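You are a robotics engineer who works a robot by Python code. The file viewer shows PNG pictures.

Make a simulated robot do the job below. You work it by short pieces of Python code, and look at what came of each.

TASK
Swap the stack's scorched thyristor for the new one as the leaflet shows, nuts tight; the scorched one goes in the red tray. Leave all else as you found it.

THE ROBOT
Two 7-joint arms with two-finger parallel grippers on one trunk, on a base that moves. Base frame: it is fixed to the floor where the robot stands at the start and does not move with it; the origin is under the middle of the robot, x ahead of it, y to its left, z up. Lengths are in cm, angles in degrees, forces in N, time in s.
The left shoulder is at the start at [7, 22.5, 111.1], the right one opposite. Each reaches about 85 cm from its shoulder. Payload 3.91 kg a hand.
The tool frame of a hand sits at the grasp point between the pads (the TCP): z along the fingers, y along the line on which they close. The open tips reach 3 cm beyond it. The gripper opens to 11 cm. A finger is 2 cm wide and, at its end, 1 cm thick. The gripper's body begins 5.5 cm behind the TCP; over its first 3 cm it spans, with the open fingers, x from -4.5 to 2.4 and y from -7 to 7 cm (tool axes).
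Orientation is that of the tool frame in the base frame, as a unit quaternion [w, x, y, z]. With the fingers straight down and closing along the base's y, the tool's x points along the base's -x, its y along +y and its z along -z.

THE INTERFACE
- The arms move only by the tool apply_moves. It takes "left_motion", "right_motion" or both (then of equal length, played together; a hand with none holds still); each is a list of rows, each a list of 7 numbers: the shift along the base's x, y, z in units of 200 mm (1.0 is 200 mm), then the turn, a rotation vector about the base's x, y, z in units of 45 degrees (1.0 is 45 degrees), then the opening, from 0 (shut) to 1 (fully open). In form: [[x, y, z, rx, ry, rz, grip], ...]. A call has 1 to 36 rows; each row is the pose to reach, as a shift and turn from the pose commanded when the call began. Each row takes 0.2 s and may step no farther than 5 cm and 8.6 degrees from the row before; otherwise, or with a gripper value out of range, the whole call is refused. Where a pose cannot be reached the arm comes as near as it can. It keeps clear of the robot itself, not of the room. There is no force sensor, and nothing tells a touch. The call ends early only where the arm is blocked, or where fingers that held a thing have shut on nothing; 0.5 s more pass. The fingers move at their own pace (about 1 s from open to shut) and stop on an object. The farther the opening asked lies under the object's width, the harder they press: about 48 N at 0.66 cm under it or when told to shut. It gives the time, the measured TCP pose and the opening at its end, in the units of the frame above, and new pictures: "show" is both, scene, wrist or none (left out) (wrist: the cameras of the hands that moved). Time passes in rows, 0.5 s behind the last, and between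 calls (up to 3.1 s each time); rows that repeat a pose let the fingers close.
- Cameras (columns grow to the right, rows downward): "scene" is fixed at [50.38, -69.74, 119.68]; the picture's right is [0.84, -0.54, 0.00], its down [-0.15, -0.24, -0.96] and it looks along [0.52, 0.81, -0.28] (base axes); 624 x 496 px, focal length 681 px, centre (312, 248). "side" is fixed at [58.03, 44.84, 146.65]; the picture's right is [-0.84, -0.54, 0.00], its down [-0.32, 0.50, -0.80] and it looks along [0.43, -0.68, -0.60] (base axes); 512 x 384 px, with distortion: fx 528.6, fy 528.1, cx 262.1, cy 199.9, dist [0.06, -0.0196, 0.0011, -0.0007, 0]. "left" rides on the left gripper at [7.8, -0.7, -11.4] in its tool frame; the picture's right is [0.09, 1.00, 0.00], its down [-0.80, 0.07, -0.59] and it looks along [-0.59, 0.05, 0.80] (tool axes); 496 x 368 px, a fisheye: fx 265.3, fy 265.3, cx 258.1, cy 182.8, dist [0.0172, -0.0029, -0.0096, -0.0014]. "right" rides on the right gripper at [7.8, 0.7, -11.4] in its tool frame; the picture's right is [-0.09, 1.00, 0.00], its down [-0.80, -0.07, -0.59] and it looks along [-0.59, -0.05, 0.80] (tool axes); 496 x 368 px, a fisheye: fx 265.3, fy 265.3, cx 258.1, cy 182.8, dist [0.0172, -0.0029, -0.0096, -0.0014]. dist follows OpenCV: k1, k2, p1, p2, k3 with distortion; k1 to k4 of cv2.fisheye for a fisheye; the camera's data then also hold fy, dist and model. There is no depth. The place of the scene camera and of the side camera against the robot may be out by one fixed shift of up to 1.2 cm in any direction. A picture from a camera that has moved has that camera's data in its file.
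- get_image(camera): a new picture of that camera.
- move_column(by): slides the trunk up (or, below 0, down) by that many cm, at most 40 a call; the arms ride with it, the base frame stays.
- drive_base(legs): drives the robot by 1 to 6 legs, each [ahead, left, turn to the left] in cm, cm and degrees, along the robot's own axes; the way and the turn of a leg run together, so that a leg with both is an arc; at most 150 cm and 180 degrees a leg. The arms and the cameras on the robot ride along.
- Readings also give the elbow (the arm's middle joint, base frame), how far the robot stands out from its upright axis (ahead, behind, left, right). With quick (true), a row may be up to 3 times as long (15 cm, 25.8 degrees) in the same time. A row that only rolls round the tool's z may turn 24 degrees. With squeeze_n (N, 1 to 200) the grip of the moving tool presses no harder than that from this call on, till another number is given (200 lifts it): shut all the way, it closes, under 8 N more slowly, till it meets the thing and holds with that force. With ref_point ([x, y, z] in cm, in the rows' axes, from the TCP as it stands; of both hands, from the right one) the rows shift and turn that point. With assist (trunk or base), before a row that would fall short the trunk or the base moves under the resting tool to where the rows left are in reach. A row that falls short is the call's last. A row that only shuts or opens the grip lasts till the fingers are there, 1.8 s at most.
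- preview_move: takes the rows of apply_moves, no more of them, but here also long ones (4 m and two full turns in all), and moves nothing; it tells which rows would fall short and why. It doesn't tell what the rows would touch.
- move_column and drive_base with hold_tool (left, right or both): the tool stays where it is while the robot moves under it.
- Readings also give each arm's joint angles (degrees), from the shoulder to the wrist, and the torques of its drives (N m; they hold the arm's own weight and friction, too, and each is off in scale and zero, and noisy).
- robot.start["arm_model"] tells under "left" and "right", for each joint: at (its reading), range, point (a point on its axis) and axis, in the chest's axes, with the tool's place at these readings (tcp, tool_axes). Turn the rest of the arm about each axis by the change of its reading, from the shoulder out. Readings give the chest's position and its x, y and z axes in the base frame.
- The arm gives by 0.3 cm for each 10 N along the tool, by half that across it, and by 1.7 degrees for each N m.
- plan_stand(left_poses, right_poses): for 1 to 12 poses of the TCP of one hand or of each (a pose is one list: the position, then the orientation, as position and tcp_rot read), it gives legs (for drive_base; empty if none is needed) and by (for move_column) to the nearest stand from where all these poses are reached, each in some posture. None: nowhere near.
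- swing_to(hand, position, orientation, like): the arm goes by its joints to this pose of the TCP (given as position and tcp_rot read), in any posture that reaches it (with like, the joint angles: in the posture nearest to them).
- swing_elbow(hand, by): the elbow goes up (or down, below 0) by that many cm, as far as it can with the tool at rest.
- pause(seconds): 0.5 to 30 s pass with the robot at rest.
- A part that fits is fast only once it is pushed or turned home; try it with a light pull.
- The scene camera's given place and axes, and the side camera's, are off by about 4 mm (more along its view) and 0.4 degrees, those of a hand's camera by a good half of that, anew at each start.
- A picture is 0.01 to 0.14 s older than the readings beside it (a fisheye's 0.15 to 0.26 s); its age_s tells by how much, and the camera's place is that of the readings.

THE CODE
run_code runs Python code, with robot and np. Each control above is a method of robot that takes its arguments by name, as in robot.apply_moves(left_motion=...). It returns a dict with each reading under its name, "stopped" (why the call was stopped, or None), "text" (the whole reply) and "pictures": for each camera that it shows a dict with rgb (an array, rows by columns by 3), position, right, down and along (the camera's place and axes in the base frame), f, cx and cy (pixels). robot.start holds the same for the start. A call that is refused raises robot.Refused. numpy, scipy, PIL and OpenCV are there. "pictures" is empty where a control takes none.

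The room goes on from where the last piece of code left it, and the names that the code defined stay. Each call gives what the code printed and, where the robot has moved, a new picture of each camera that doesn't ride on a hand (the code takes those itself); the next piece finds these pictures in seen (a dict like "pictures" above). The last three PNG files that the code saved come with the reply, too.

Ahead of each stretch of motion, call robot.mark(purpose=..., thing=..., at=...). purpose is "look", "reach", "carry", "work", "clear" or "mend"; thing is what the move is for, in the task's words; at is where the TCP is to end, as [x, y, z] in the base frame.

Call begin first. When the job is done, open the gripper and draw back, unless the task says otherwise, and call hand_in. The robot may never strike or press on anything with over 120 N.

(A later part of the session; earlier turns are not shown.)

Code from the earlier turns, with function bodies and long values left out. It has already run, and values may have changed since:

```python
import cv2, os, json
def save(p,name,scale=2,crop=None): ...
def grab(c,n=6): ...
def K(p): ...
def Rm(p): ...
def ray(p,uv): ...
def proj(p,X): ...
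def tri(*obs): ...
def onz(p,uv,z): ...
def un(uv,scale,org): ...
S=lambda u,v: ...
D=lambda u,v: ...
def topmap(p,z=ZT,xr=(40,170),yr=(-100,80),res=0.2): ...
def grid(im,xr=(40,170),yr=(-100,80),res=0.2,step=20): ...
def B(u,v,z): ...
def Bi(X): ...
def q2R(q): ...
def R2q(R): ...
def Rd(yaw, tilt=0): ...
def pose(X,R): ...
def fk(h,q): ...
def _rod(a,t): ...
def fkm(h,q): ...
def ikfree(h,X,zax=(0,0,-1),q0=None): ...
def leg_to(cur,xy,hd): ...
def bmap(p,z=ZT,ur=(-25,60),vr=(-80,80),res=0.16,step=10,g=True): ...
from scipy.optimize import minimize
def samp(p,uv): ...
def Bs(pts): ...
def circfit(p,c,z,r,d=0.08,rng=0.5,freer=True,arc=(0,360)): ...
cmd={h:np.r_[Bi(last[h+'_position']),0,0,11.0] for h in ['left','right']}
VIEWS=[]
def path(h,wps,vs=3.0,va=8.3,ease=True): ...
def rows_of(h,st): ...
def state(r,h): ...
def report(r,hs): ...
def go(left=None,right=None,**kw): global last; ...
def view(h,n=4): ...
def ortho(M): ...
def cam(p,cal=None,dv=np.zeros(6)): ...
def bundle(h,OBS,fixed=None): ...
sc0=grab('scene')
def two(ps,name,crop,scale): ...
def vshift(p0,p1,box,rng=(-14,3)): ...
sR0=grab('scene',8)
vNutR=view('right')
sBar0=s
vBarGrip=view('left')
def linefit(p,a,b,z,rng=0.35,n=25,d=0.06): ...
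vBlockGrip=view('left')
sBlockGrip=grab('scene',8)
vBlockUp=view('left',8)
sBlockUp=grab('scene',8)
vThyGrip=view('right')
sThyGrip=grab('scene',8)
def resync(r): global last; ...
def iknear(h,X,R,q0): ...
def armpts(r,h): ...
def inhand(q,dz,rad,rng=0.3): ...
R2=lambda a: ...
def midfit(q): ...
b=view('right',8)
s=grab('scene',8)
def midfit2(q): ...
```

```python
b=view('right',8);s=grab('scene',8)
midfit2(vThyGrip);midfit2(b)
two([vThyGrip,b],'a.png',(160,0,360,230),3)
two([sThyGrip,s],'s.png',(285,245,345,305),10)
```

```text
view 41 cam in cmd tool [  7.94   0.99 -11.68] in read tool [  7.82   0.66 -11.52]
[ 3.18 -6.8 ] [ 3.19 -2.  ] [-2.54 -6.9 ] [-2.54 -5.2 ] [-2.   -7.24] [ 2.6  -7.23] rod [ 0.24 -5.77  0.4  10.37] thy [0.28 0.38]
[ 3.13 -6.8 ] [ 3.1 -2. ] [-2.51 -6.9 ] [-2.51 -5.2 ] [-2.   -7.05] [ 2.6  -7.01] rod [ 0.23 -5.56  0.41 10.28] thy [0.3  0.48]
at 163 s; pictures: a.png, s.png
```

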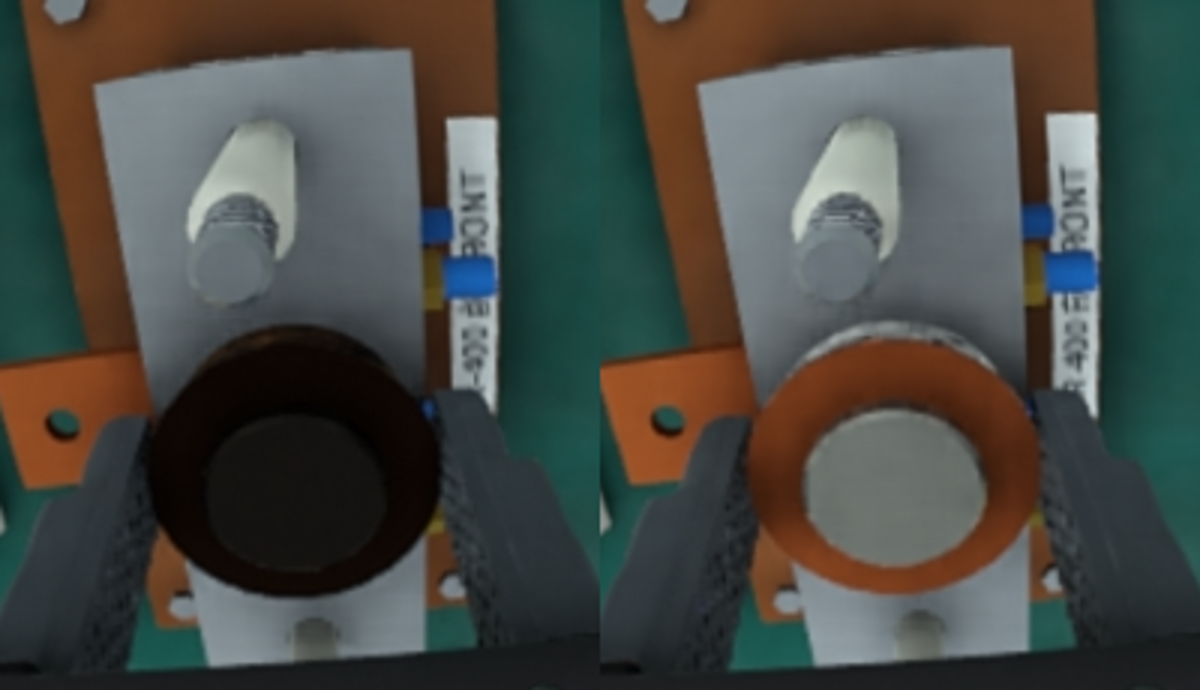

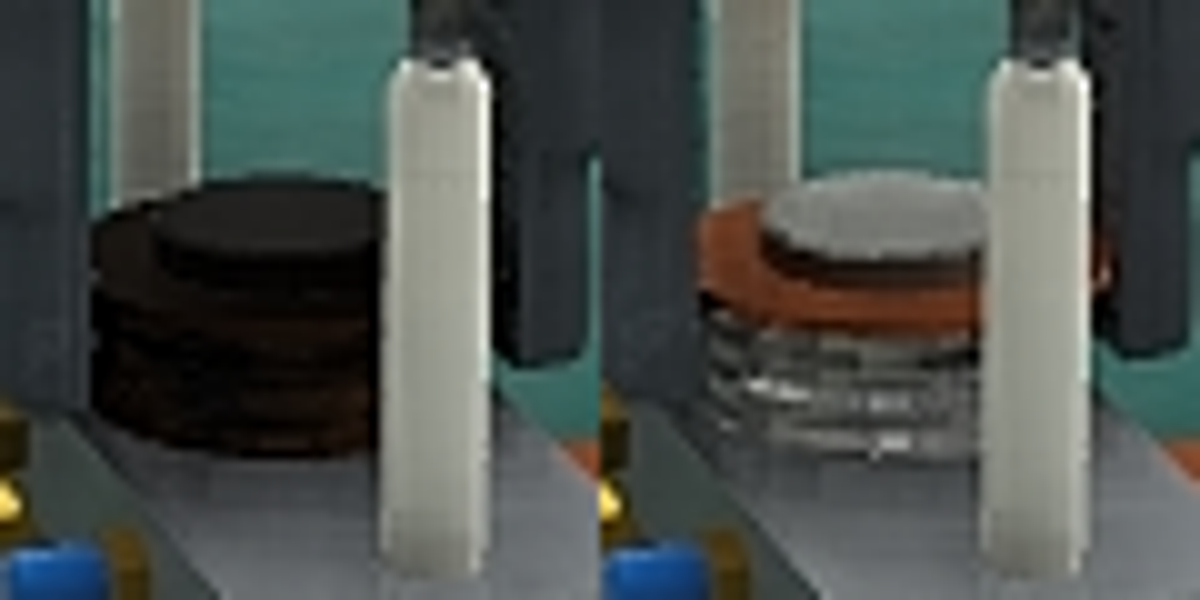

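```python
robot.mark(purpose='clear',thing='new thyristor',at=[float(a) for a in B(0.3,0.3,102)])
r=go(right=[dict(g=7.6),dict(z=102,vs=2.3)])
b=view('right');vNewSeated=b
robot.mark(purpose='carry',thing='top cooling block',at=[float(a) for a in B(0.22,0.22,95.3)])
r=go(right=[dict(u=-1,v=-6,z=106,yaw=105),dict(u=-6,v=-23,z=111,yaw=160,g=6.5),dict(yaw=215,g=5.5)],
     left=[dict(n=4),dict(u=-1,v=3,z=104,yaw=-90.6),dict(u=0.22,v=0.22,z=102.2,vs=1.8),dict(z=101.3,vs=0.5)])
save(b,'b.png')
```

```text
["right joints allow a turn about the tool's z of: [100.0, -280.0]"]
right t 164.9 cmd [  0.35   0.51 102.    89.5    0.     7.6 ] dX [-0.4   0.05  0.11] dR [-0.07 -0.09 -0.19] w 7.66 
   q [120.5, 1.9, -117.3, 83.5, -67.4, 32.9, 81.5] tq [16.26, 3.24, 5.3, -4.55, -0.12, 0.06, -0.02]
view 42 cam in cmd tool [  7.89   1.04 -11.53] in read tool [  7.95   0.59 -11.41]
["left joints allow a turn about the tool's z of: [270.0, -100.0]", "right joints allow a turn about the tool's z of: [230.0, -110.0]"]
left t 169.4 cmd [  0.22   0.22 101.3  -90.6    0.     0.  ] dX [-0.33  0.14  0.03] dR [ 0.02 -0.16  0.24] w 5.56 
   q [122.4, 9.8, -120.5, 91.4, -64.9, 30.9, 79.8] tq [17.77, 2.44, 7.42, -5.07, -0.04, 0.08, 0.07]
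right t 169.4 cmd [ -6.  -23.  111.  215.    0.    5.5] dX [-0.39 -0.05  0.13] dR [ 0.06  0.15 -0.21] w 5.65 
   q [151.4, 37.7, -135.4, 114.7, -70.2, 40.2, -60.1] tq [11.2, -2.81, 5.17, -4.69, -0.07, 0.03, 0.02]
at 169 s; pictures: scene, side, b.png
```

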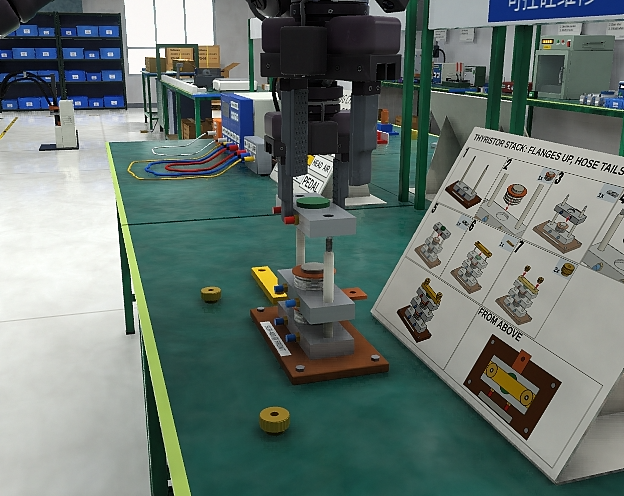

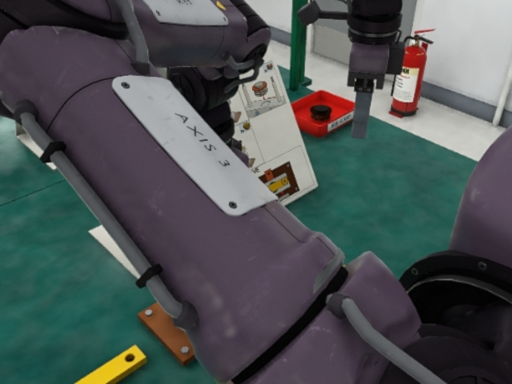

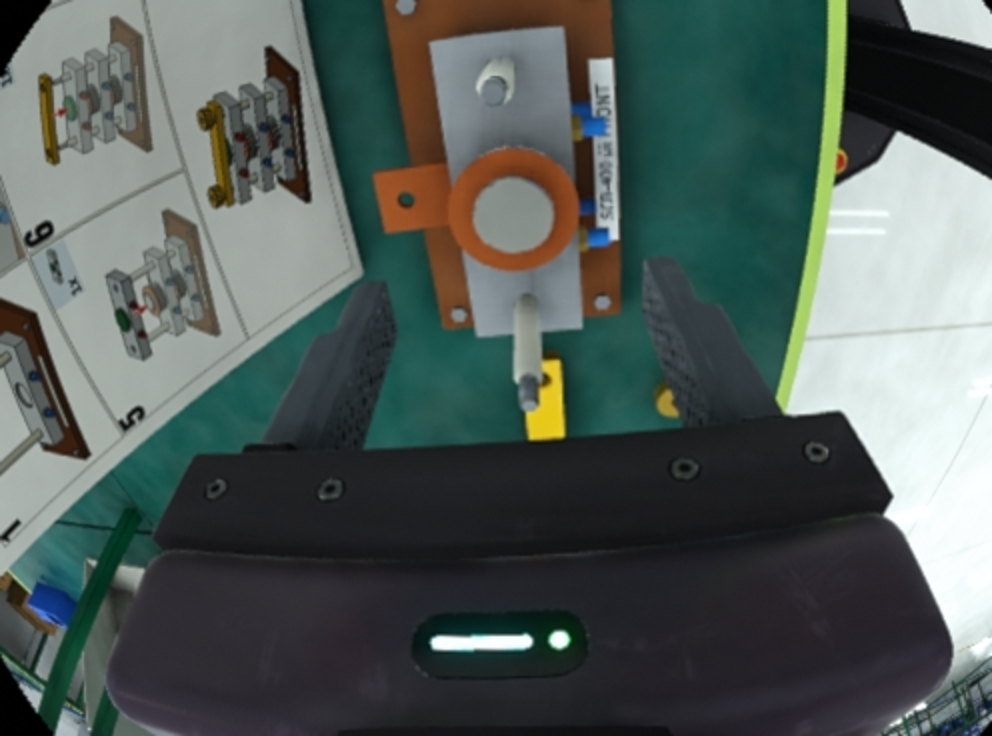

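```python
a=view('left',8);s=grab('scene',8)
def match(p0,p1,box,rng=4,sig=0.7):
    x0,y0,x1,y1=box;X,Y=np.meshgrid(np.arange(x0,x1),np.arange(y0,y1));uv=np.c_[X.ravel(),Y.ravel()].astype(float)
    g=lambda p:dict(rgb=cv2.GaussianBlur(p['rgb'].astype(np.float32),(0,0),sig));p0=g(p0);p1=g(p1)
    nz=lambda a:(a-a.mean(0))/np.std(a-a.mean(0));s0=nz(samp(p0,uv))
    f=lambda d:np.mean((s0-nz(samp(p1,uv+d)))**2)
    d0=np.array(min(((i,j) for i in range(-rng,rng+1) for j in range(-rng,rng+1)),key=f),float)
    s=minimize(f,d0,method='Nelder-Mead',options=dict(initial_simplex=np.vstack([d0,d0+0.4*np.eye(2)]),xatol=0.01,fatol=1e-4));return s.x,round(s.fun,3)
for nm,box in dict(blockcorner=(325,14,345,30),tab=(322,78,340,122),bolt=(306,0,330,12),label=(203,22,211,36),leaf=(352,30,378,56),nutR=(168,186,190,204),rod=(264,37,279,52),green=(222,120,305,195)).items(): print(nm,match(vBlockUp,a,box))
for nm,box in dict(nearend=(335,212,360,238),farend=(270,190,285,215),hole=(320,210,338,221)).items(): print(nm,match(sBlockUp,s,box))
two([vBlockUp,a],'a.png',(160,0,380,230),3);two([sBlockUp,s],'s.png',(268,180,365,300),6)
```

```text
view 43 cam in cmd tool [  7.77  -1.04 -11.48] in read tool [  7.64  -0.64 -11.45]
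blockcorner (array([ 0.1 , -0.06]), np.float64(0.0))
tab (array([-0.05,  0.37]), np.float64(0.002))
bolt (array([0.34, 0.28]), np.float64(0.003))
label (array([ 0.13, -0.01]), np.float64(0.002))
leaf (array([0.01, 0.45]), np.float64(0.003))
nutR (array([-0.09, -0.07]), np.float64(0.004))
rod (array([1.37, 0.41]), np.float64(0.023))
green (array([ 0.02, -0.07]), np.float64(0.008))
nearend (array([-0.58, -0.38]), np.float64(0.014))
farend (array([-0.71,  0.11]), np.float64(0.012))
hole (array([-0.7 , -0.21]), np.float64(0.023))
at 169 s; pictures: a.png, s.png
```

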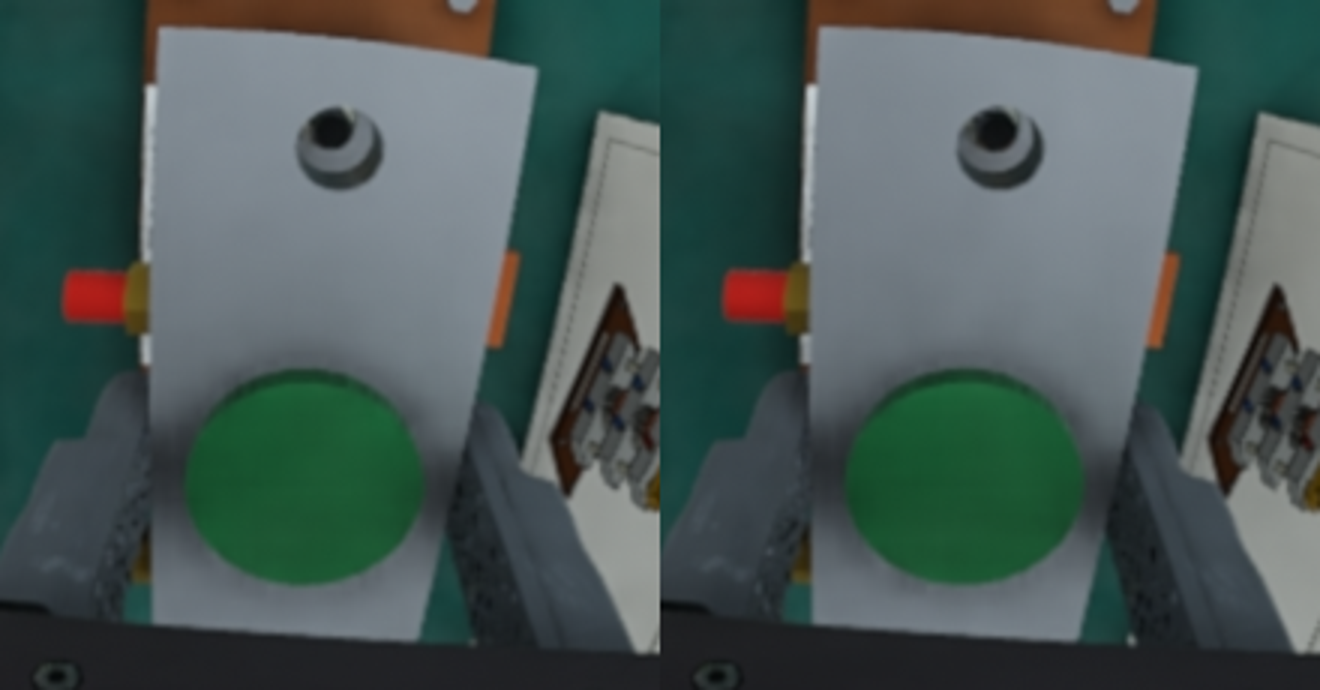

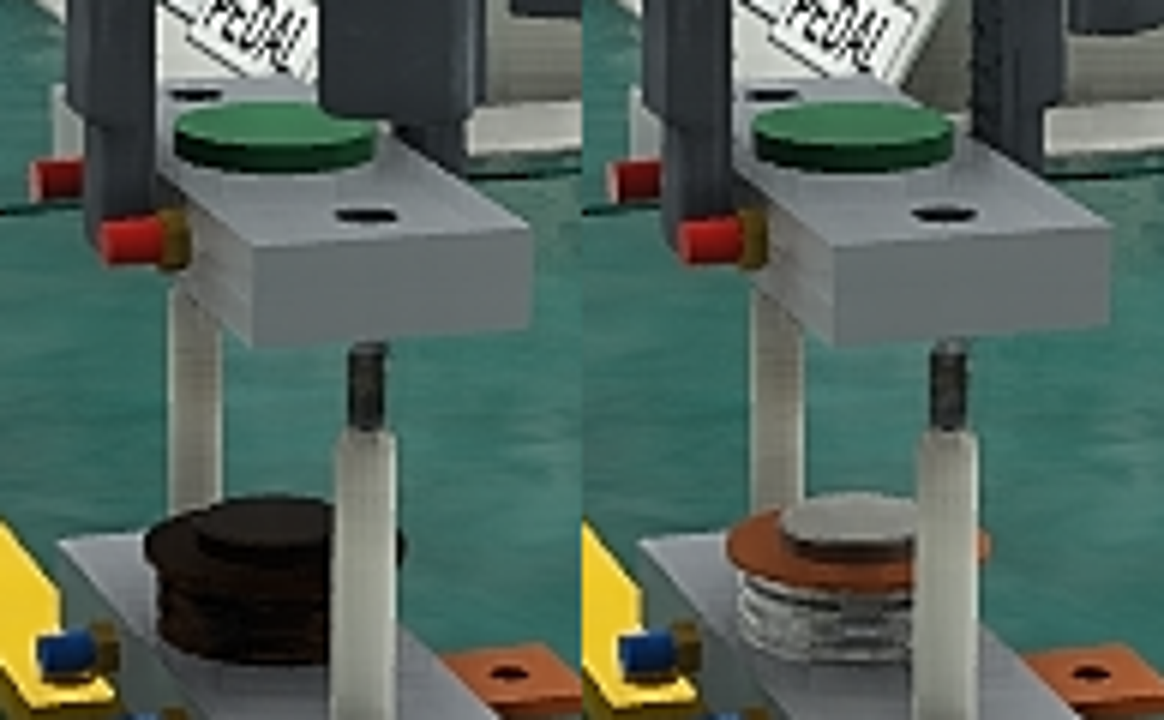

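```python
r=go(left=[dict(u=0.29,v=0.2,z=100.8),dict(z=99.4,vs=0.5),dict(z=98.4,vs=0.35)])
dz=state(r,'left')[0][2]-cmd['left'][2]
if dz<0.35 and r['left_joint torques'][0]>13.5:
    r=go(left=[dict(z=96.0,vs=0.6),dict(z=95.05,vs=0.32)])
```

```text
["left joints allow a turn about the tool's z of: [270.0, -100.0]"]
left t 171.1 cmd [  0.29   0.2   98.4  -90.6    0.     0.  ] dX [-0.29  0.13  0.18] dR [ 0.02 -0.16  0.24] w 5.56 
   q [119.2, 9.6, -121.3, 91.4, -63.3, 27.6, 80.4] tq [16.81, 2.83, 6.83, -3.91, -0.16, 0.11, 0.13]
["left joints allow a turn about the tool's z of: [270.0, -100.0]"]
left t 173.0 cmd [  0.29   0.2   95.05 -90.6    0.     0.  ] dX [-0.28  0.04  0.42] dR [ 0.18 -0.14  0.24] w 5.56 
   q [116.0, 8.6, -123.4, 90.7, -60.5, 24.9, 80.9] tq [14.53, 2.87, 4.95, -2.05, -0.25, -0.08, 0.17]
at 173 s; pictures: scene, side
```

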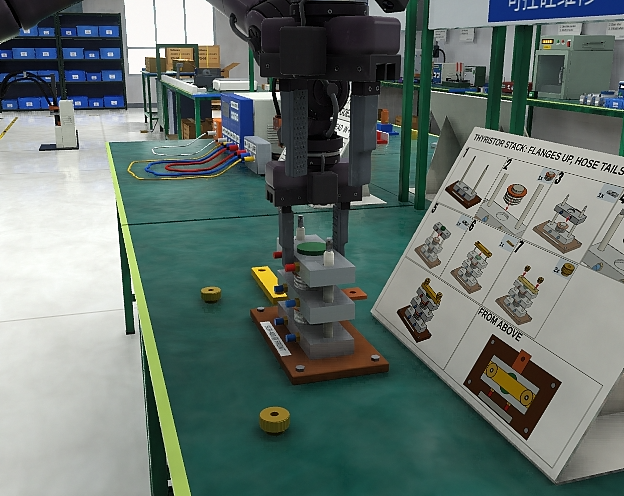

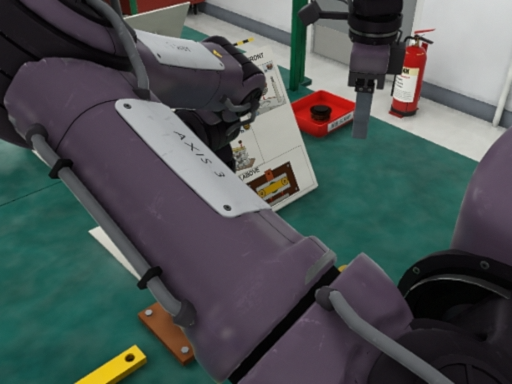

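```python
a=view('left',8);s=grab('scene',8)
for nm,box in dict(nearend=(338,260,360,286),farend=(270,234,284,262),green=(298,240,322,256)).items(): print(nm,match(sBlockGrip,s,box))
for nm,box in dict(tab=(322,95,358,148),bolt=(312,0,340,10),rod=(262,44,294,76)).items(): print(nm,match(vBlockGrip,a,box))
two([vBlockGrip,a],'a.png',(160,0,380,230),3);two([sBlockGrip,s],'s.png',(268,205,365,330),6)
```

```text
view 44 cam in cmd tool [  7.55  -1.02 -11.89] in read tool [  7.55  -0.69 -11.45]
nearend (array([-0.11, -0.12]), np.float64(0.013))
farend (array([-0.16,  0.08]), np.float64(0.011))
green (array([-0.17, -0.03]), np.float64(0.005))
tab (array([-0.38,  0.34]), np.float64(0.008))
bolt (array([0.02, 0.49]), np.float64(0.019))
rod (array([0.97, 0.89]), np.float64(0.034))
at 173 s; pictures: a.png, s.png
```

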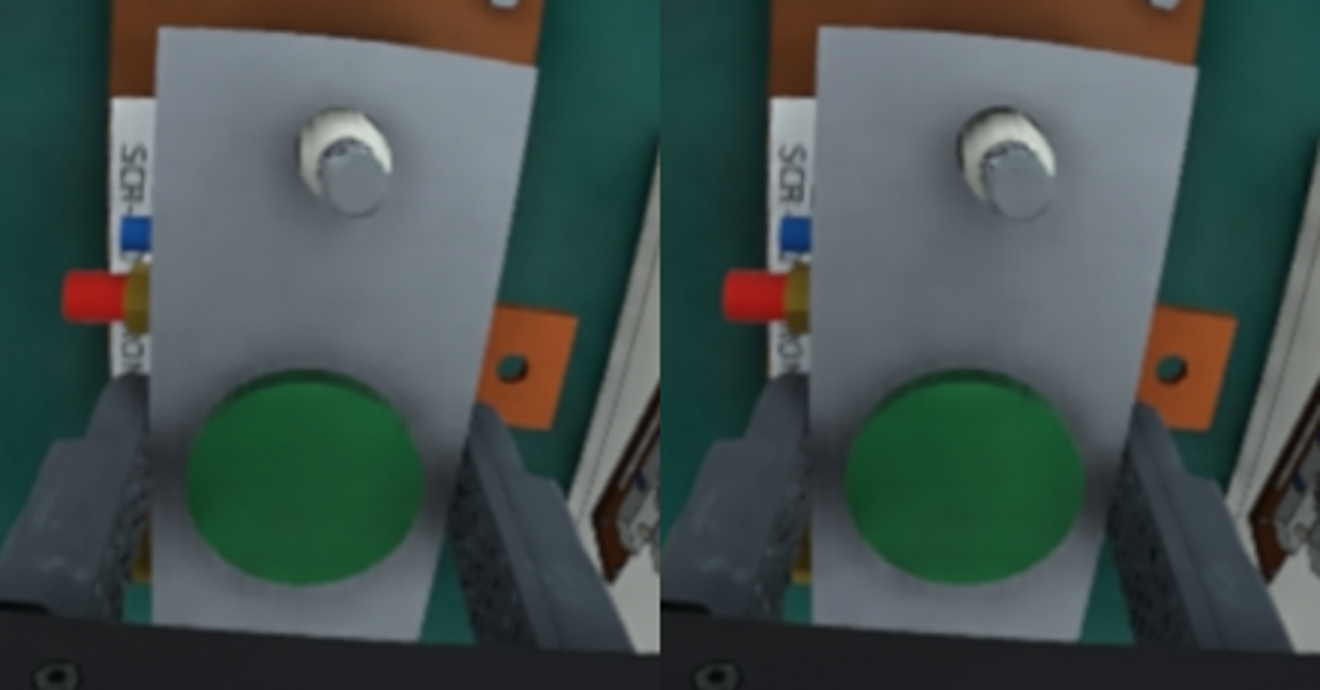

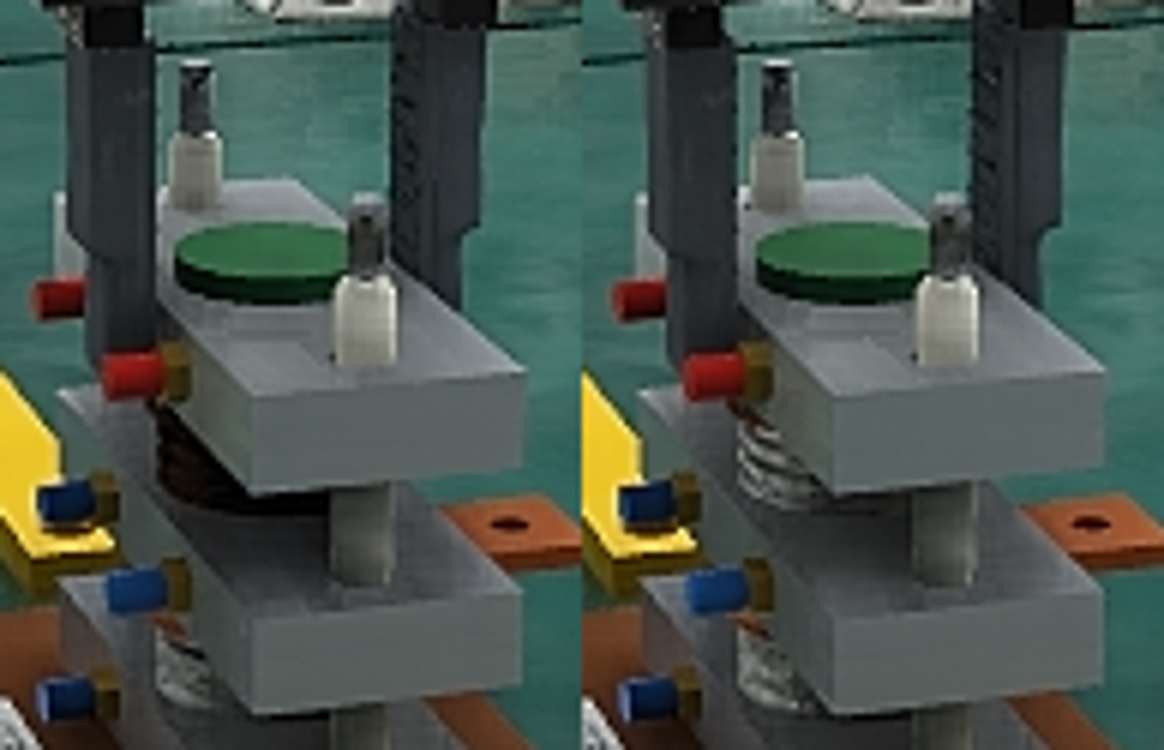

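```python
DL=np.array([0.09,-0.04])
robot.mark(purpose='reach',thing='yellow clamp bar',at=[float(a) for a in B(0.09,21.96,84.9)])
r=go(left=[dict(g=7.6),dict(z=102,vs=2.3),dict(u=0.2,v=4,z=103,g=7),dict(v=14,z=102.5,g=6),dict(u=0.09,v=20.5,z=97,g=5.2),dict(v=21.96,z=89),dict(z=86,vs=1.6),dict(z=84.92,vs=0.6)],
     right=[dict(n=5),dict(u=-7,v=-22,z=110,yaw=320,g=4.8)])
```

```text
["left joints allow a turn about the tool's z of: [230.0, -130.0]", "right joints allow a turn about the tool's z of: [330.0, -10.0]"]
left t 178.7 cmd [  0.09  21.96  84.92 -90.6    0.     5.2 ] dX [-0.2   0.05  0.22] dR [-0.34  0.12  0.24] w 5.15 
   q [102.9, 41.6, -127.0, 95.4, -60.7, 7.0, 52.3] tq [14.94, -1.37, 6.88, -1.29, -0.03, -0.09, 0.16]
right t 178.7 cmd [ -7.  -22.  110.  320.    0.    4.8] dX [-0.46 -0.18 -0.01] dR [-0.06  0.25 -0.02] w 4.75 
   q [150.6, 38.0, -134.6, 117.6, -68.7, 38.7, -161.8] tq [11.78, -2.04, 5.03, -4.81, -0.18, 0.15, -0.04]
at 179 s; pictures: scene, side
```

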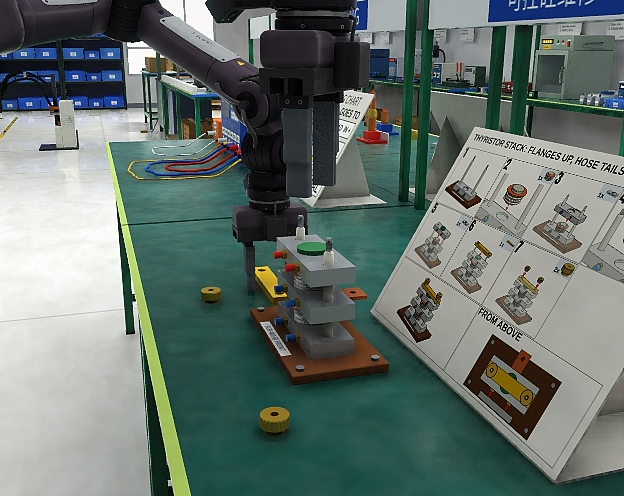

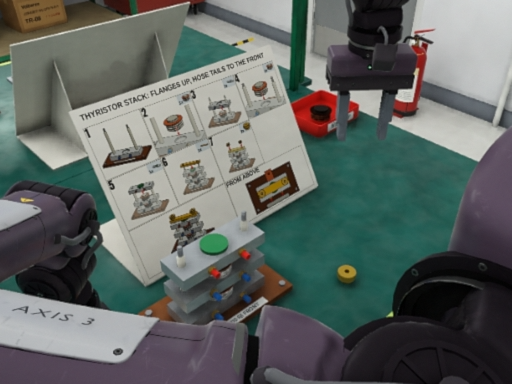

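```python
a=view('left',8)
def barfit(q):
    c=q['cmd'];qq=dict(q,cmd=np.array([0,0,100,-90.6,0,0]));p=cam(qq);z=98.05;out=[]
    for e in [((1.5,7),(1.45,1.8)),((-1.35,7),(-1.4,1.8)),((-1,7.65),(1,7.65))]:
        x,y=linefit(p,*e,z,rng=0.35);out+=[x,y]
    print(*out,'hole',circfit(p,(0.05,5.85),z,0.7,rng=0.25,d=0.05))
for q in (vBarGrip,VIEWS[21],VIEWS[22],a): barfit(q)
two([VIEWS[22],a],'a.png',(160,0,380,230),3)
```

```text
view 45 cam in cmd tool [  7.74  -0.96 -11.6 ] in read tool [  7.63  -0.75 -11.42]
[1.53 7.  ] [1.46 1.8 ] [-1.33  7.  ] [-1.4  1.8] [-1.    7.62] [1.  7.6] hole [ 0.11  5.96  0.71 12.4 ]
[1.62 7.  ] [1.6 1.8] [-1.31  7.  ] [-1.41  1.8 ] [-1.    7.62] [1.  7.6] hole [ 0.08  5.9   0.67 12.95]
[1.55 7.  ] [1.48 1.8 ] [-1.33  7.  ] [-1.41  1.8 ] [-1.    7.62] [1.  7.6] hole [ 0.09  5.89  0.64 20.1 ]
[1.58 7.  ] [1.49 1.8 ] [-1.32  7.  ] [-1.41  1.8 ] [-1.    7.72] [1.   7.69] hole [ 0.1   5.97  0.65 19.8 ]
at 179 s; pictures: a.png
```

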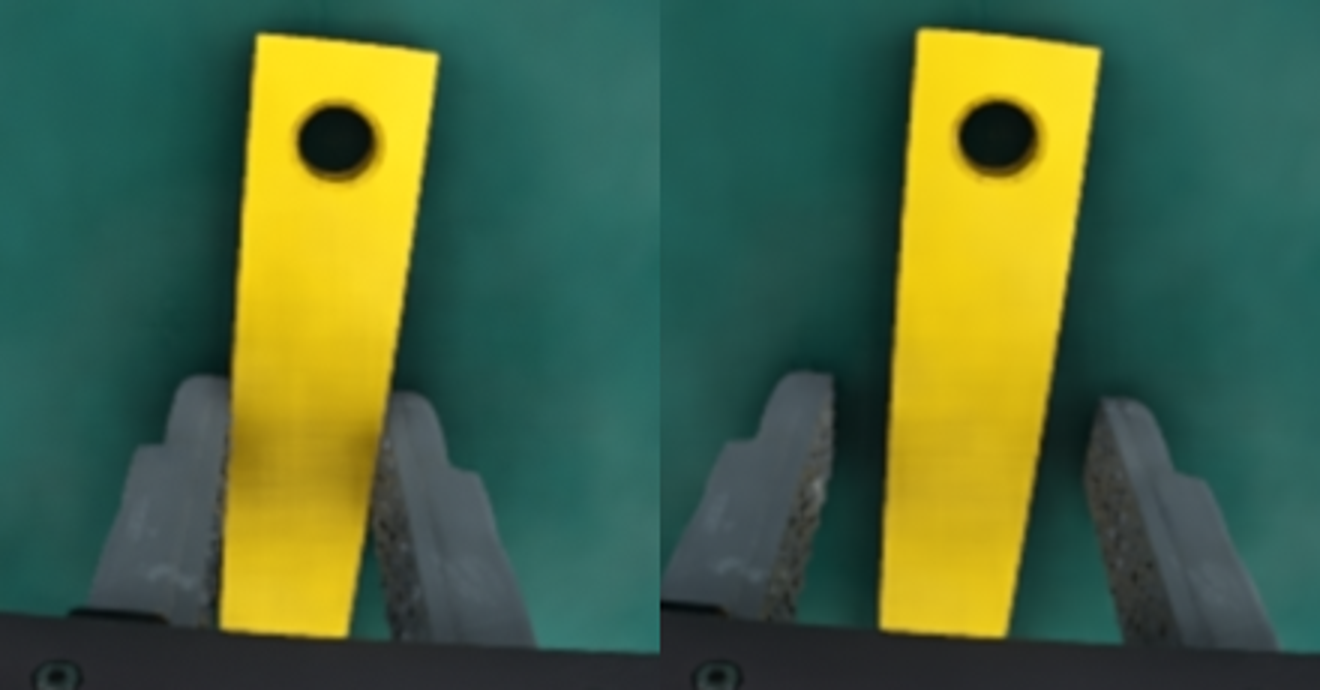

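```python
r=go(left=[dict(g=0)]);assert 2.5<r['left_grip_width']<3
robot.mark(purpose='carry',thing='yellow clamp bar',at=[float(a) for a in B(0.27,0.12,97.9)])
r=go(left=[dict(z=87,vs=1.1),dict(v=21.5,z=95),dict(v=19,z=101),dict(v=14,z=103.2),dict(u=0.27,v=2.5,z=103.2),dict(v=0.12,z=102.3,vs=1.3),dict(z=101.2,vs=0.6)])
```

```text
["left joints allow a turn about the tool's z of: [230.0, -130.0]"]
left t 179.7 cmd [  0.09  21.96  84.92 -90.6    0.     0.  ] dX [-0.22  0.06  0.19] dR [0.07 0.09 0.4 ] w 2.76 
   q [102.9, 41.4, -127.0, 95.5, -60.9, 6.8, 52.6] tq [15.0, -1.89, 6.75, -0.88, -0.03, 0.23, 0.1]
["left joints allow a turn about the tool's z of: [270.0, -100.0]"]
left t 184.3 cmd [  0.27   0.12 101.2  -90.6    0.     0.  ] dX [-0.4   0.02  0.08] dR [0.3 0.2 0.4] w 2.76 
   q [118.5, 11.0, -115.4, 89.7, -70.8, 27.9, 76.9] tq [17.42, 2.79, 6.92, -3.63, -0.09, -0.06, 0.08]
at 184 s; pictures: scene, side
```

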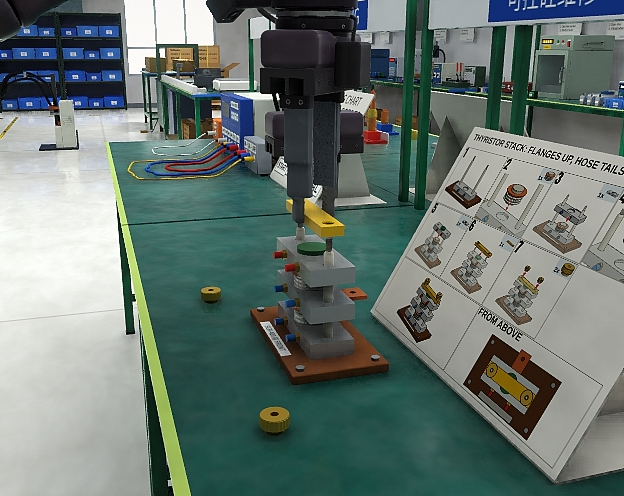

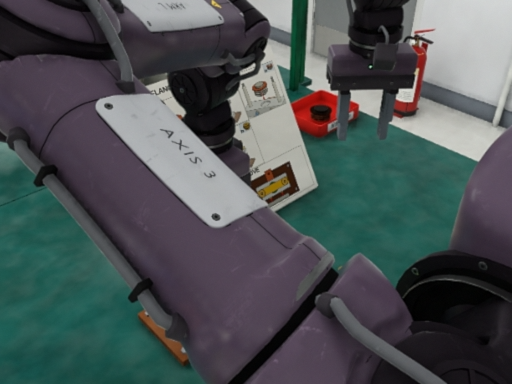

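```python
a=view('left',8);s=grab('scene',8);barfit(a)
p=cam(a);c=a['cmd']
print('hole',circfit(p,(0.35,6.05),c[2]-1.95,0.7,rng=0.25,d=0.05),'stud',circfit(p,(0.35,6.05),97.45,0.4,rng=0.25,d=0.04))
p=cam(vBarGrip);print('ref hole',circfit(p,(0.3,6.1),95.95,0.7,rng=0.25,d=0.05),'stud',circfit(p,(0.3,6.1),97.45,0.4,rng=0.25,d=0.04))
two([VIEWS[21],a],'a.png',(230,10,320,90),7);save(s,'s.png',10,(275,185,360,270))
```

```text
view 46 cam in cmd tool [  7.62  -0.96 -11.57] in read tool [  7.67  -0.55 -11.45]
[1.56 7.  ] [1.46 1.8 ] [-1.29  7.  ] [-1.4  1.8] [-1.    7.73] [1.   7.74] hole [ 0.11  5.97  0.66 13.56]
hole [ 0.38  6.09  0.66 13.56] stud [ 0.47  6.27  0.38 12.51]
ref hole [ 0.28  6.12  0.78 13.34] stud [ 0.21  6.2   0.43 10.07]
at 184 s; pictures: a.png, s.png
```

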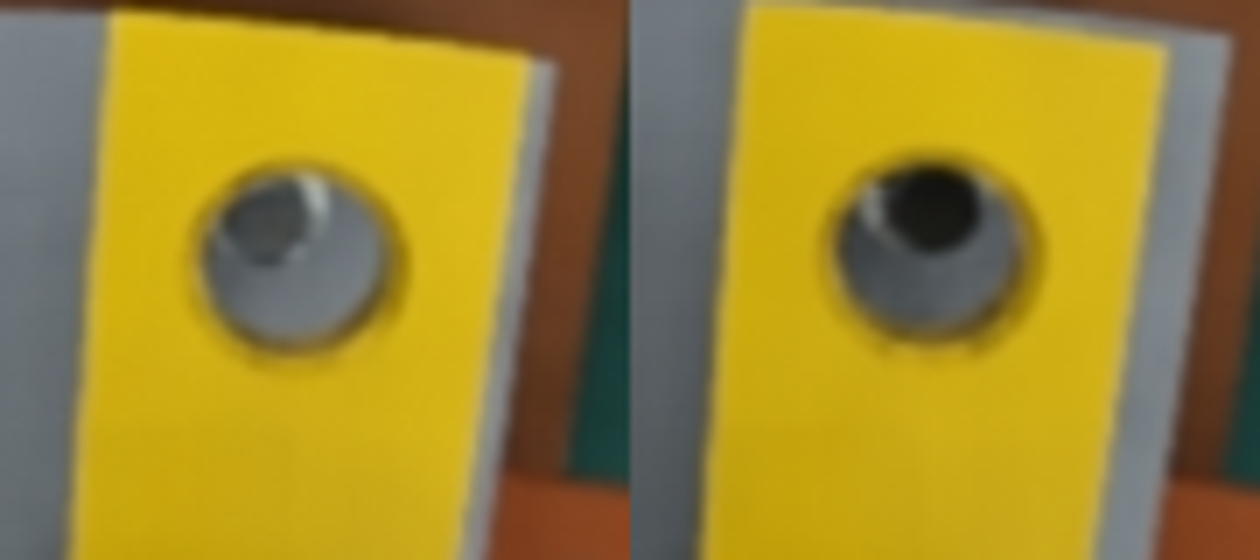

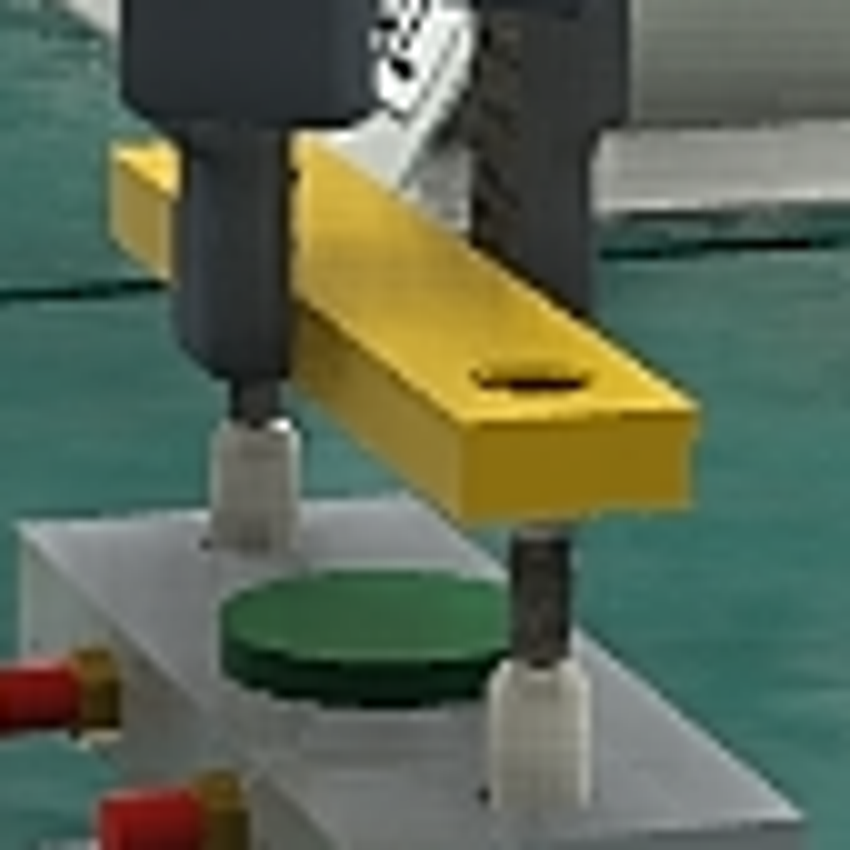

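```python
r=go(left=[dict(u=0.38,v=0.21,z=100.9),dict(z=99.4,vs=0.5),dict(z=98.5,vs=0.3)])
dz=state(r,'left')[0][2]-cmd['left'][2]
if dz<0.35 and r['left_joint torques'][0]>13.5:
    r=go(left=[dict(z=97.72,vs=0.3)])
s=grab('scene',8)
for nm,box in dict(nearend=(334,250,350,266),farend=(283,220,294,240)).items(): print(nm,match(sR0 if nm=='farend' else sBar0,s,box))
two([sc0,s],'s.png',(268,200,365,300),6)
```

```text
["left joints allow a turn about the tool's z of: [270.0, -100.0]"]
left t 186.2 cmd [  0.38   0.21  98.5  -90.6    0.     0.  ] dX [-0.39  0.02  0.2 ] dR [0.23 0.11 0.4 ] w 2.76 
   q [115.5, 10.9, -116.5, 89.5, -69.0, 25.1, 77.2] tq [16.74, 2.77, 7.24, -3.6, -0.17, -0.15, 0.17]
["left joints allow a turn about the tool's z of: [270.0, -100.0]"]
left t 187.0 cmd [  0.38   0.21  97.72 -90.6    0.     0.  ] dX [-0.37  0.04  0.32] dR [0.23 0.11 0.49] w 2.76 
   q [114.6, 10.8, -116.8, 89.1, -68.6, 24.4, 77.3] tq [15.17, 1.81, 5.76, -3.76, -0.06, -0.35, -0.04]
nearend (array([ 0.01, -0.05]), np.float64(0.012))
farend (array([-0.7 ,  0.11]), np.float64(0.246))
at 187 s; pictures: scene, side, s.png
```

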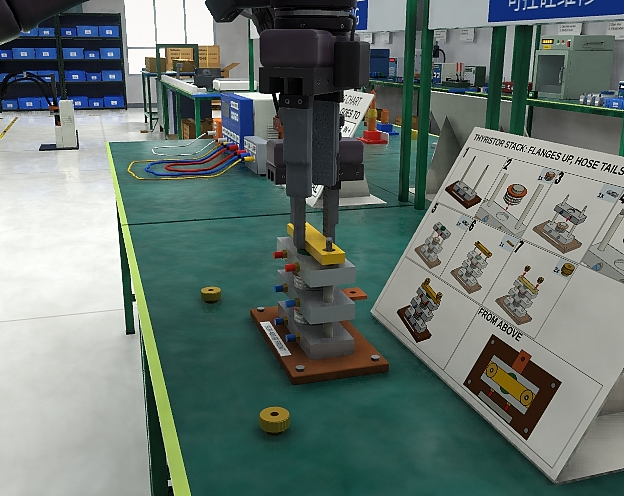

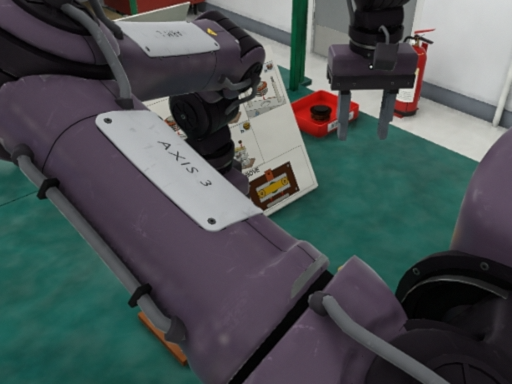

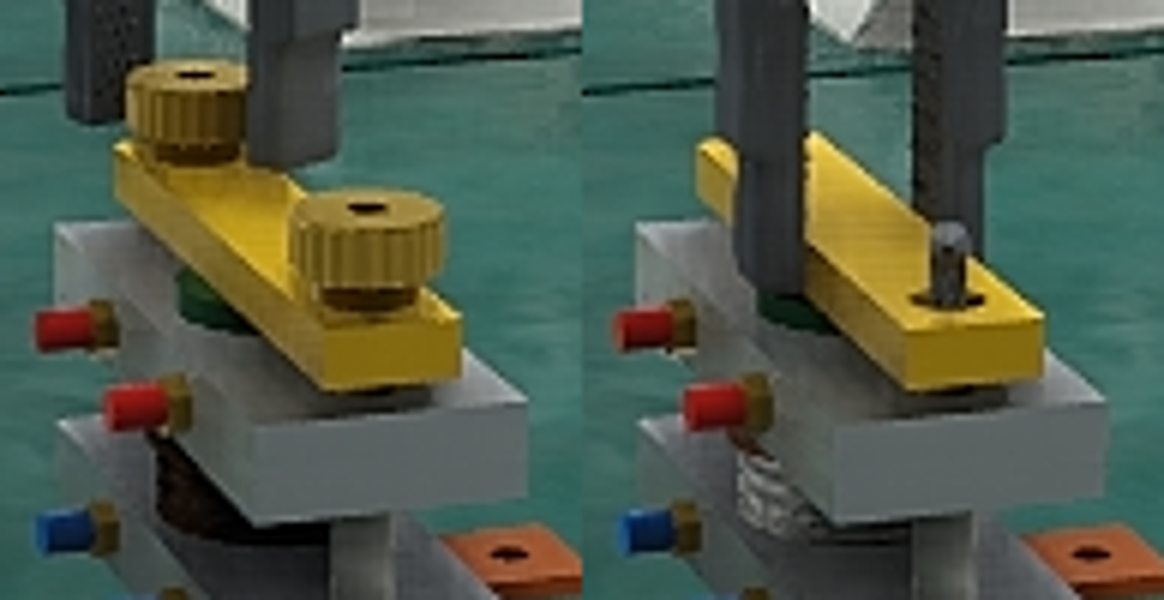

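```python
robot.mark(purpose='reach',thing='the two nuts',at=[float(a) for a in B(-10,-18.9,85.25)])
r=go(left=[dict(g=4.8),dict(z=102.2,vs=2.3),dict(u=-3,v=8,z=103.5,yaw=-62),dict(u=-8.5,v=17,z=98,yaw=-24),dict(u=-9.86,v=18.96,z=90,yaw=-4),dict(z=86.3,vs=2),dict(z=85.25,vs=0.6)],
     right=[dict(n=7),dict(u=-9.5,v=-19.5,z=97),dict(u=-9.97,v=-18.9,z=90),dict(z=86.3,vs=2),dict(z=85.25,vs=0.6)])
```

```text
["left joints allow a turn about the tool's z of: [330.0, -20.0]", "right joints allow a turn about the tool's z of: [330.0, -20.0]"]
left t 192.4 cmd [-9.86 18.96 85.25 -4.    0.    4.8 ] dX [-0.33  0.02  0.25] dR [0.33 0.15 0.11] w 4.75 
   q [100.6, 49.7, -121.7, 117.3, -66.1, -4.6, 151.1] tq [12.08, -0.76, 6.37, 0.81, 0.0, -0.07, 0.09]
right t 192.4 cmd [ -9.97 -18.9   85.25 320.     0.     4.8 ] dX [-0.35 -0.08 -0.02] dR [-0.09  0.14 -0.02] w 4.75 
   q [109.8, 35.6, -133.9, 117.5, -54.6, 0.4, -154.4] tq [13.58, 0.04, 5.48, -0.03, -0.02, 0.0, -0.03]
at 192 s; pictures: scene, side
```

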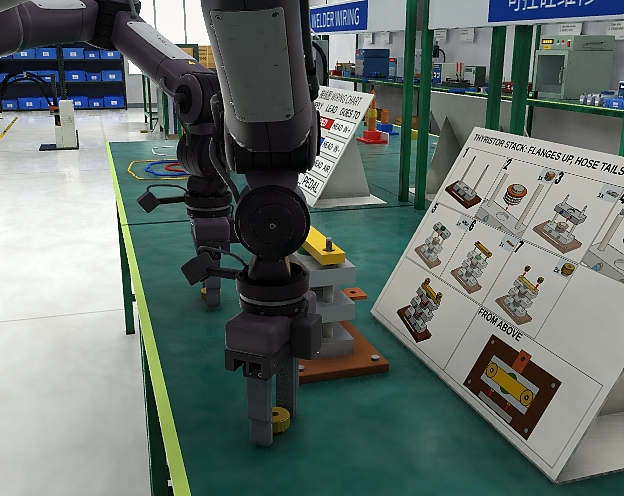

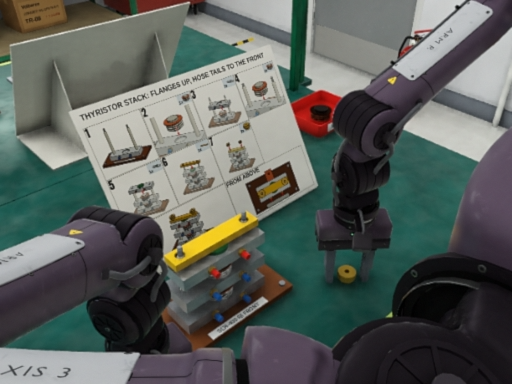

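```python
a=view('left',8);b=view('right',8)
def nutin(q):
    qq=dict(q,cmd=np.array([0,0,100,0,0,0]));p=cam(qq)
    return np.r_[circfit(p,(0,0),98.4,1.48,rng=0.3)[:3],circfit(p,(0,0),98.4,0.41,rng=0.3,d=0.05)[:3]]
for nm,q in [('L5',VIEWS[5]),('L6',VIEWS[6]),('L11',VIEWS[11]),('L12',VIEWS[12]),('Lnow',a),('R14',VIEWS[14]),('R16',VIEWS[16]),('R17',vNutR),('Rnow',b)]: print(nm,nutin(q))
two([VIEWS[12],a],'a.png',(190,90,330,210),4);two([vNutR,b],'b.png',(190,90,330,210),4)
```

```text
view 47 cam in cmd tool [  7.95  -0.86 -11.54] in read tool [  7.65  -0.78 -11.27]
view 48 cam in cmd tool [  7.93   0.41 -11.42] in read tool [  7.73   0.67 -11.44]
L5 [-0.03  0.06  1.49 -0.04  0.07  0.42]
L6 [-0.01  0.01  1.48 -0.02  0.01  0.42]
L11 [-0.    0.01  1.46 -0.01  0.01  0.42]
L12 [-0.07  0.02  1.52 -0.01  0.01  0.41]
Lnow [-0.12 -0.04  1.52 -0.08 -0.05  0.41]
R14 [0.11 0.06 1.47 0.11 0.08 0.42]
R16 [ 0.08 -0.09  1.52  0.1  -0.09  0.43]
R17 [0.27 0.03 1.48 0.26 0.03 0.43]
Rnow [ 0.23 -0.04  1.52  0.25 -0.03  0.42]
at 192 s; pictures: a.png, b.png
```

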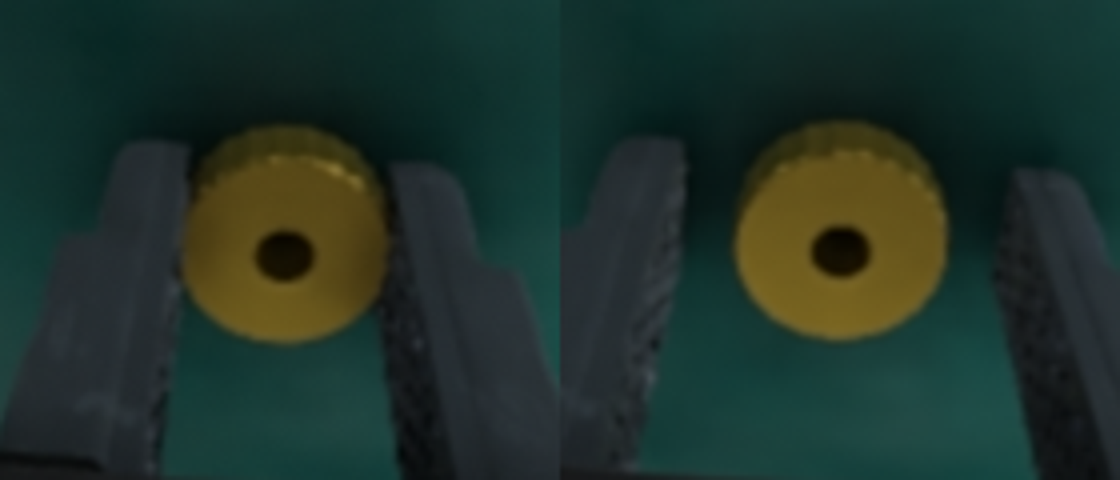

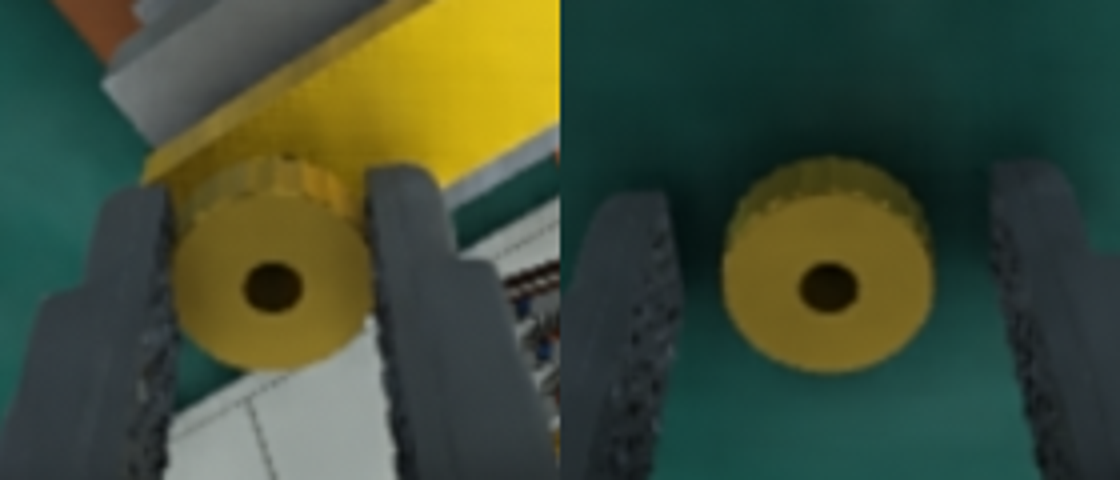

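```python
r=go(left=[dict(u=-9.93,v=18.9,g=4.2),dict(g=0)],right=[dict(u=-9.89,v=-19.04,g=4.2),dict(g=0)])
assert 2.6<r['left_grip_width']<3 and 2.6<r['right_grip_width']<3
robot.mark(purpose='carry',thing='right nut',at=[float(a) for a in B(0.33,-5.42,100)])
r=go(right=[dict(z=88,vs=1.5),dict(u=-9,v=-18,z=97),dict(u=-5,v=-12.5,z=102.5,yaw=326),dict(u=-0.6,v=-6.6,z=103.2,yaw=332),dict(u=0.33,v=-5.42,z=102.3,vs=1),dict(z=101.4,vs=0.5)],
     left=[dict(z=88,vs=1.5),dict(u=-8,v=21,z=102,vs=2)])
```

```text
["left joints allow a turn about the tool's z of: [330.0, -20.0]", "right joints allow a turn about the tool's z of: [330.0, -20.0]"]
left t 193.5 cmd [-9.93 18.9  85.25 -4.    0.    0.  ] dX [-0.31  0.04  0.28] dR [0.23 0.02 0.22] w 2.78 
   q [100.5, 49.9, -121.7, 117.5, -66.0, -4.8, 151.1] tq [11.35, -0.54, 5.58, 1.2, -0.09, 0.08, 0.06]
right t 193.5 cmd [ -9.89 -19.04  85.25 320.     0.     0.  ] dX [-0.32 -0.1  -0.05] dR [-0.25 -0.06  0.08] w 2.75 
   q [109.9, 35.6, -133.9, 117.5, -54.8, 0.3, -154.4] tq [13.27, -1.04, 5.8, -0.69, 0.16, -0.05, 0.03]
["left joints allow a turn about the tool's z of: [320.0, -20.0]", "right joints allow a turn about the tool's z of: [340.0, -30.0]"]
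left t 197.2 cmd [ -8.  21. 102.  -4.   0.   0.] dX [-0.26  0.06  0.09] dR [0.21 0.25 0.33] w 2.78 
   q [131.0, 52.3, -123.8, 121.2, -77.9, 20.1, 150.2] tq [11.41, -3.24, 6.51, -2.33, -0.02, -0.04, 0.09]
right t 197.2 cmd [  0.33  -5.42 101.4  332.     0.     0.  ] dX [-0.34 -0.03 -0.  ] dR [-0.01 -0.11 -0.07] w 2.75 
   q [122.6, 11.1, -120.9, 92.1, -64.7, 30.6, -162.7] tq [16.55, 2.75, 5.98, -4.03, -0.06, 0.11, 0.02]
at 197 s; pictures: scene, side
```

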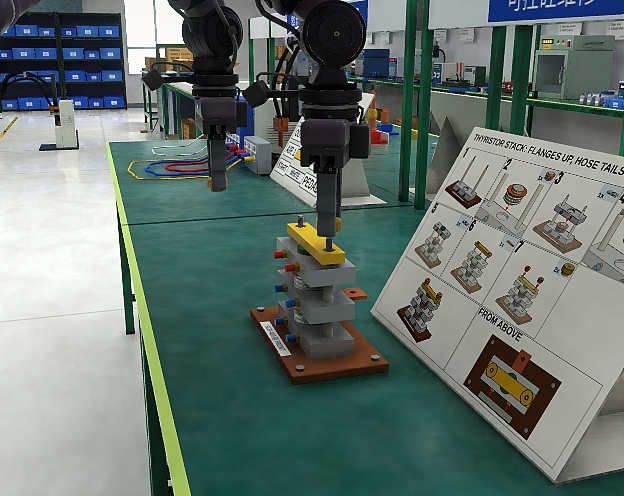

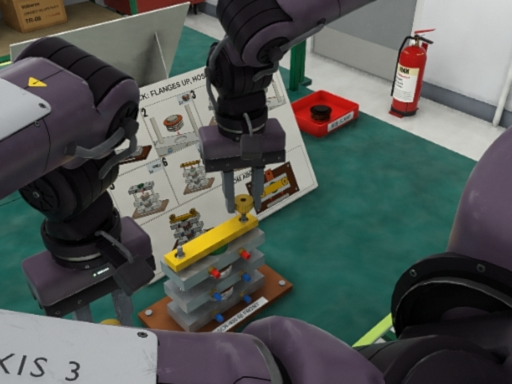

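```python
b=view('right',8);s=grab('scene',8);d=grab('side',8)
print(nutin(b))
def barR(q):
    p=cam(q);out=[]
    for e in [((1.7,7),(1.7,-1)),((-1.1,7),(-1.1,0)),((-0.8,7.85),(1.4,7.85))]:
        x,y=linefit(p,*e,96.0,rng=0.35);out+=[x,y]
    c=q['cmd'];print(*out,'studL',circfit(p,(0.3,6.1),97.5,0.4,rng=0.3,d=0.05),'nut',circfit(p,c[:2],c[2]-1.55,0.41,rng=0.3,d=0.05))
for q in (VIEWS[14],VIEWS[16],vNutR,b): barR(q)
two([vNutR,b],'b.png',(170,0,440,210),2.5);save(s,'s.png',14,(305,205,355,265));save(d,'d.png',12,(220,185,270,235))
```

```text
view 49 cam in cmd tool [  8.1    0.43 -11.45] in read tool [  7.8    0.62 -11.46]
[0.09 0.02 1.48 0.09 0.03 0.43]
[1.82 7.  ] [ 1.9 -1. ] [-1.09  7.  ] [-1.05  0.  ] [-0.8   7.85] [1.4  7.88] studL [ 0.44  6.15  0.42 12.85] nut [ 0.35 -5.51  0.42 13.53]
[1.97 7.  ] [ 1.77 -1.  ] [-1.07  7.  ] [-1.  0.] [-0.8   8.12] [1.4  8.06] studL [0.61 6.31 0.34 8.99] nut [ 0.23 -5.5   0.43 13.46]
[1.67 7.  ] [ 1.79 -1.  ] [-1.28  7.  ] [-1.08  0.  ] [-0.8   8.02] [1.4  8.08] studL [ 0.07  6.17  0.43 10.85] nut [ 0.52 -5.59  0.42 13.96]
[1.81 7.  ] [ 1.85 -1.  ] [-1.04  7.  ] [-1.01  0.  ] [-0.8   8.13] [1.4  8.14] studL [ 0.39  6.32  0.32 11.28] nut [ 0.4  -5.42  0.43 11.96]
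at 197 s; pictures: b.png, s.png, d.png
```

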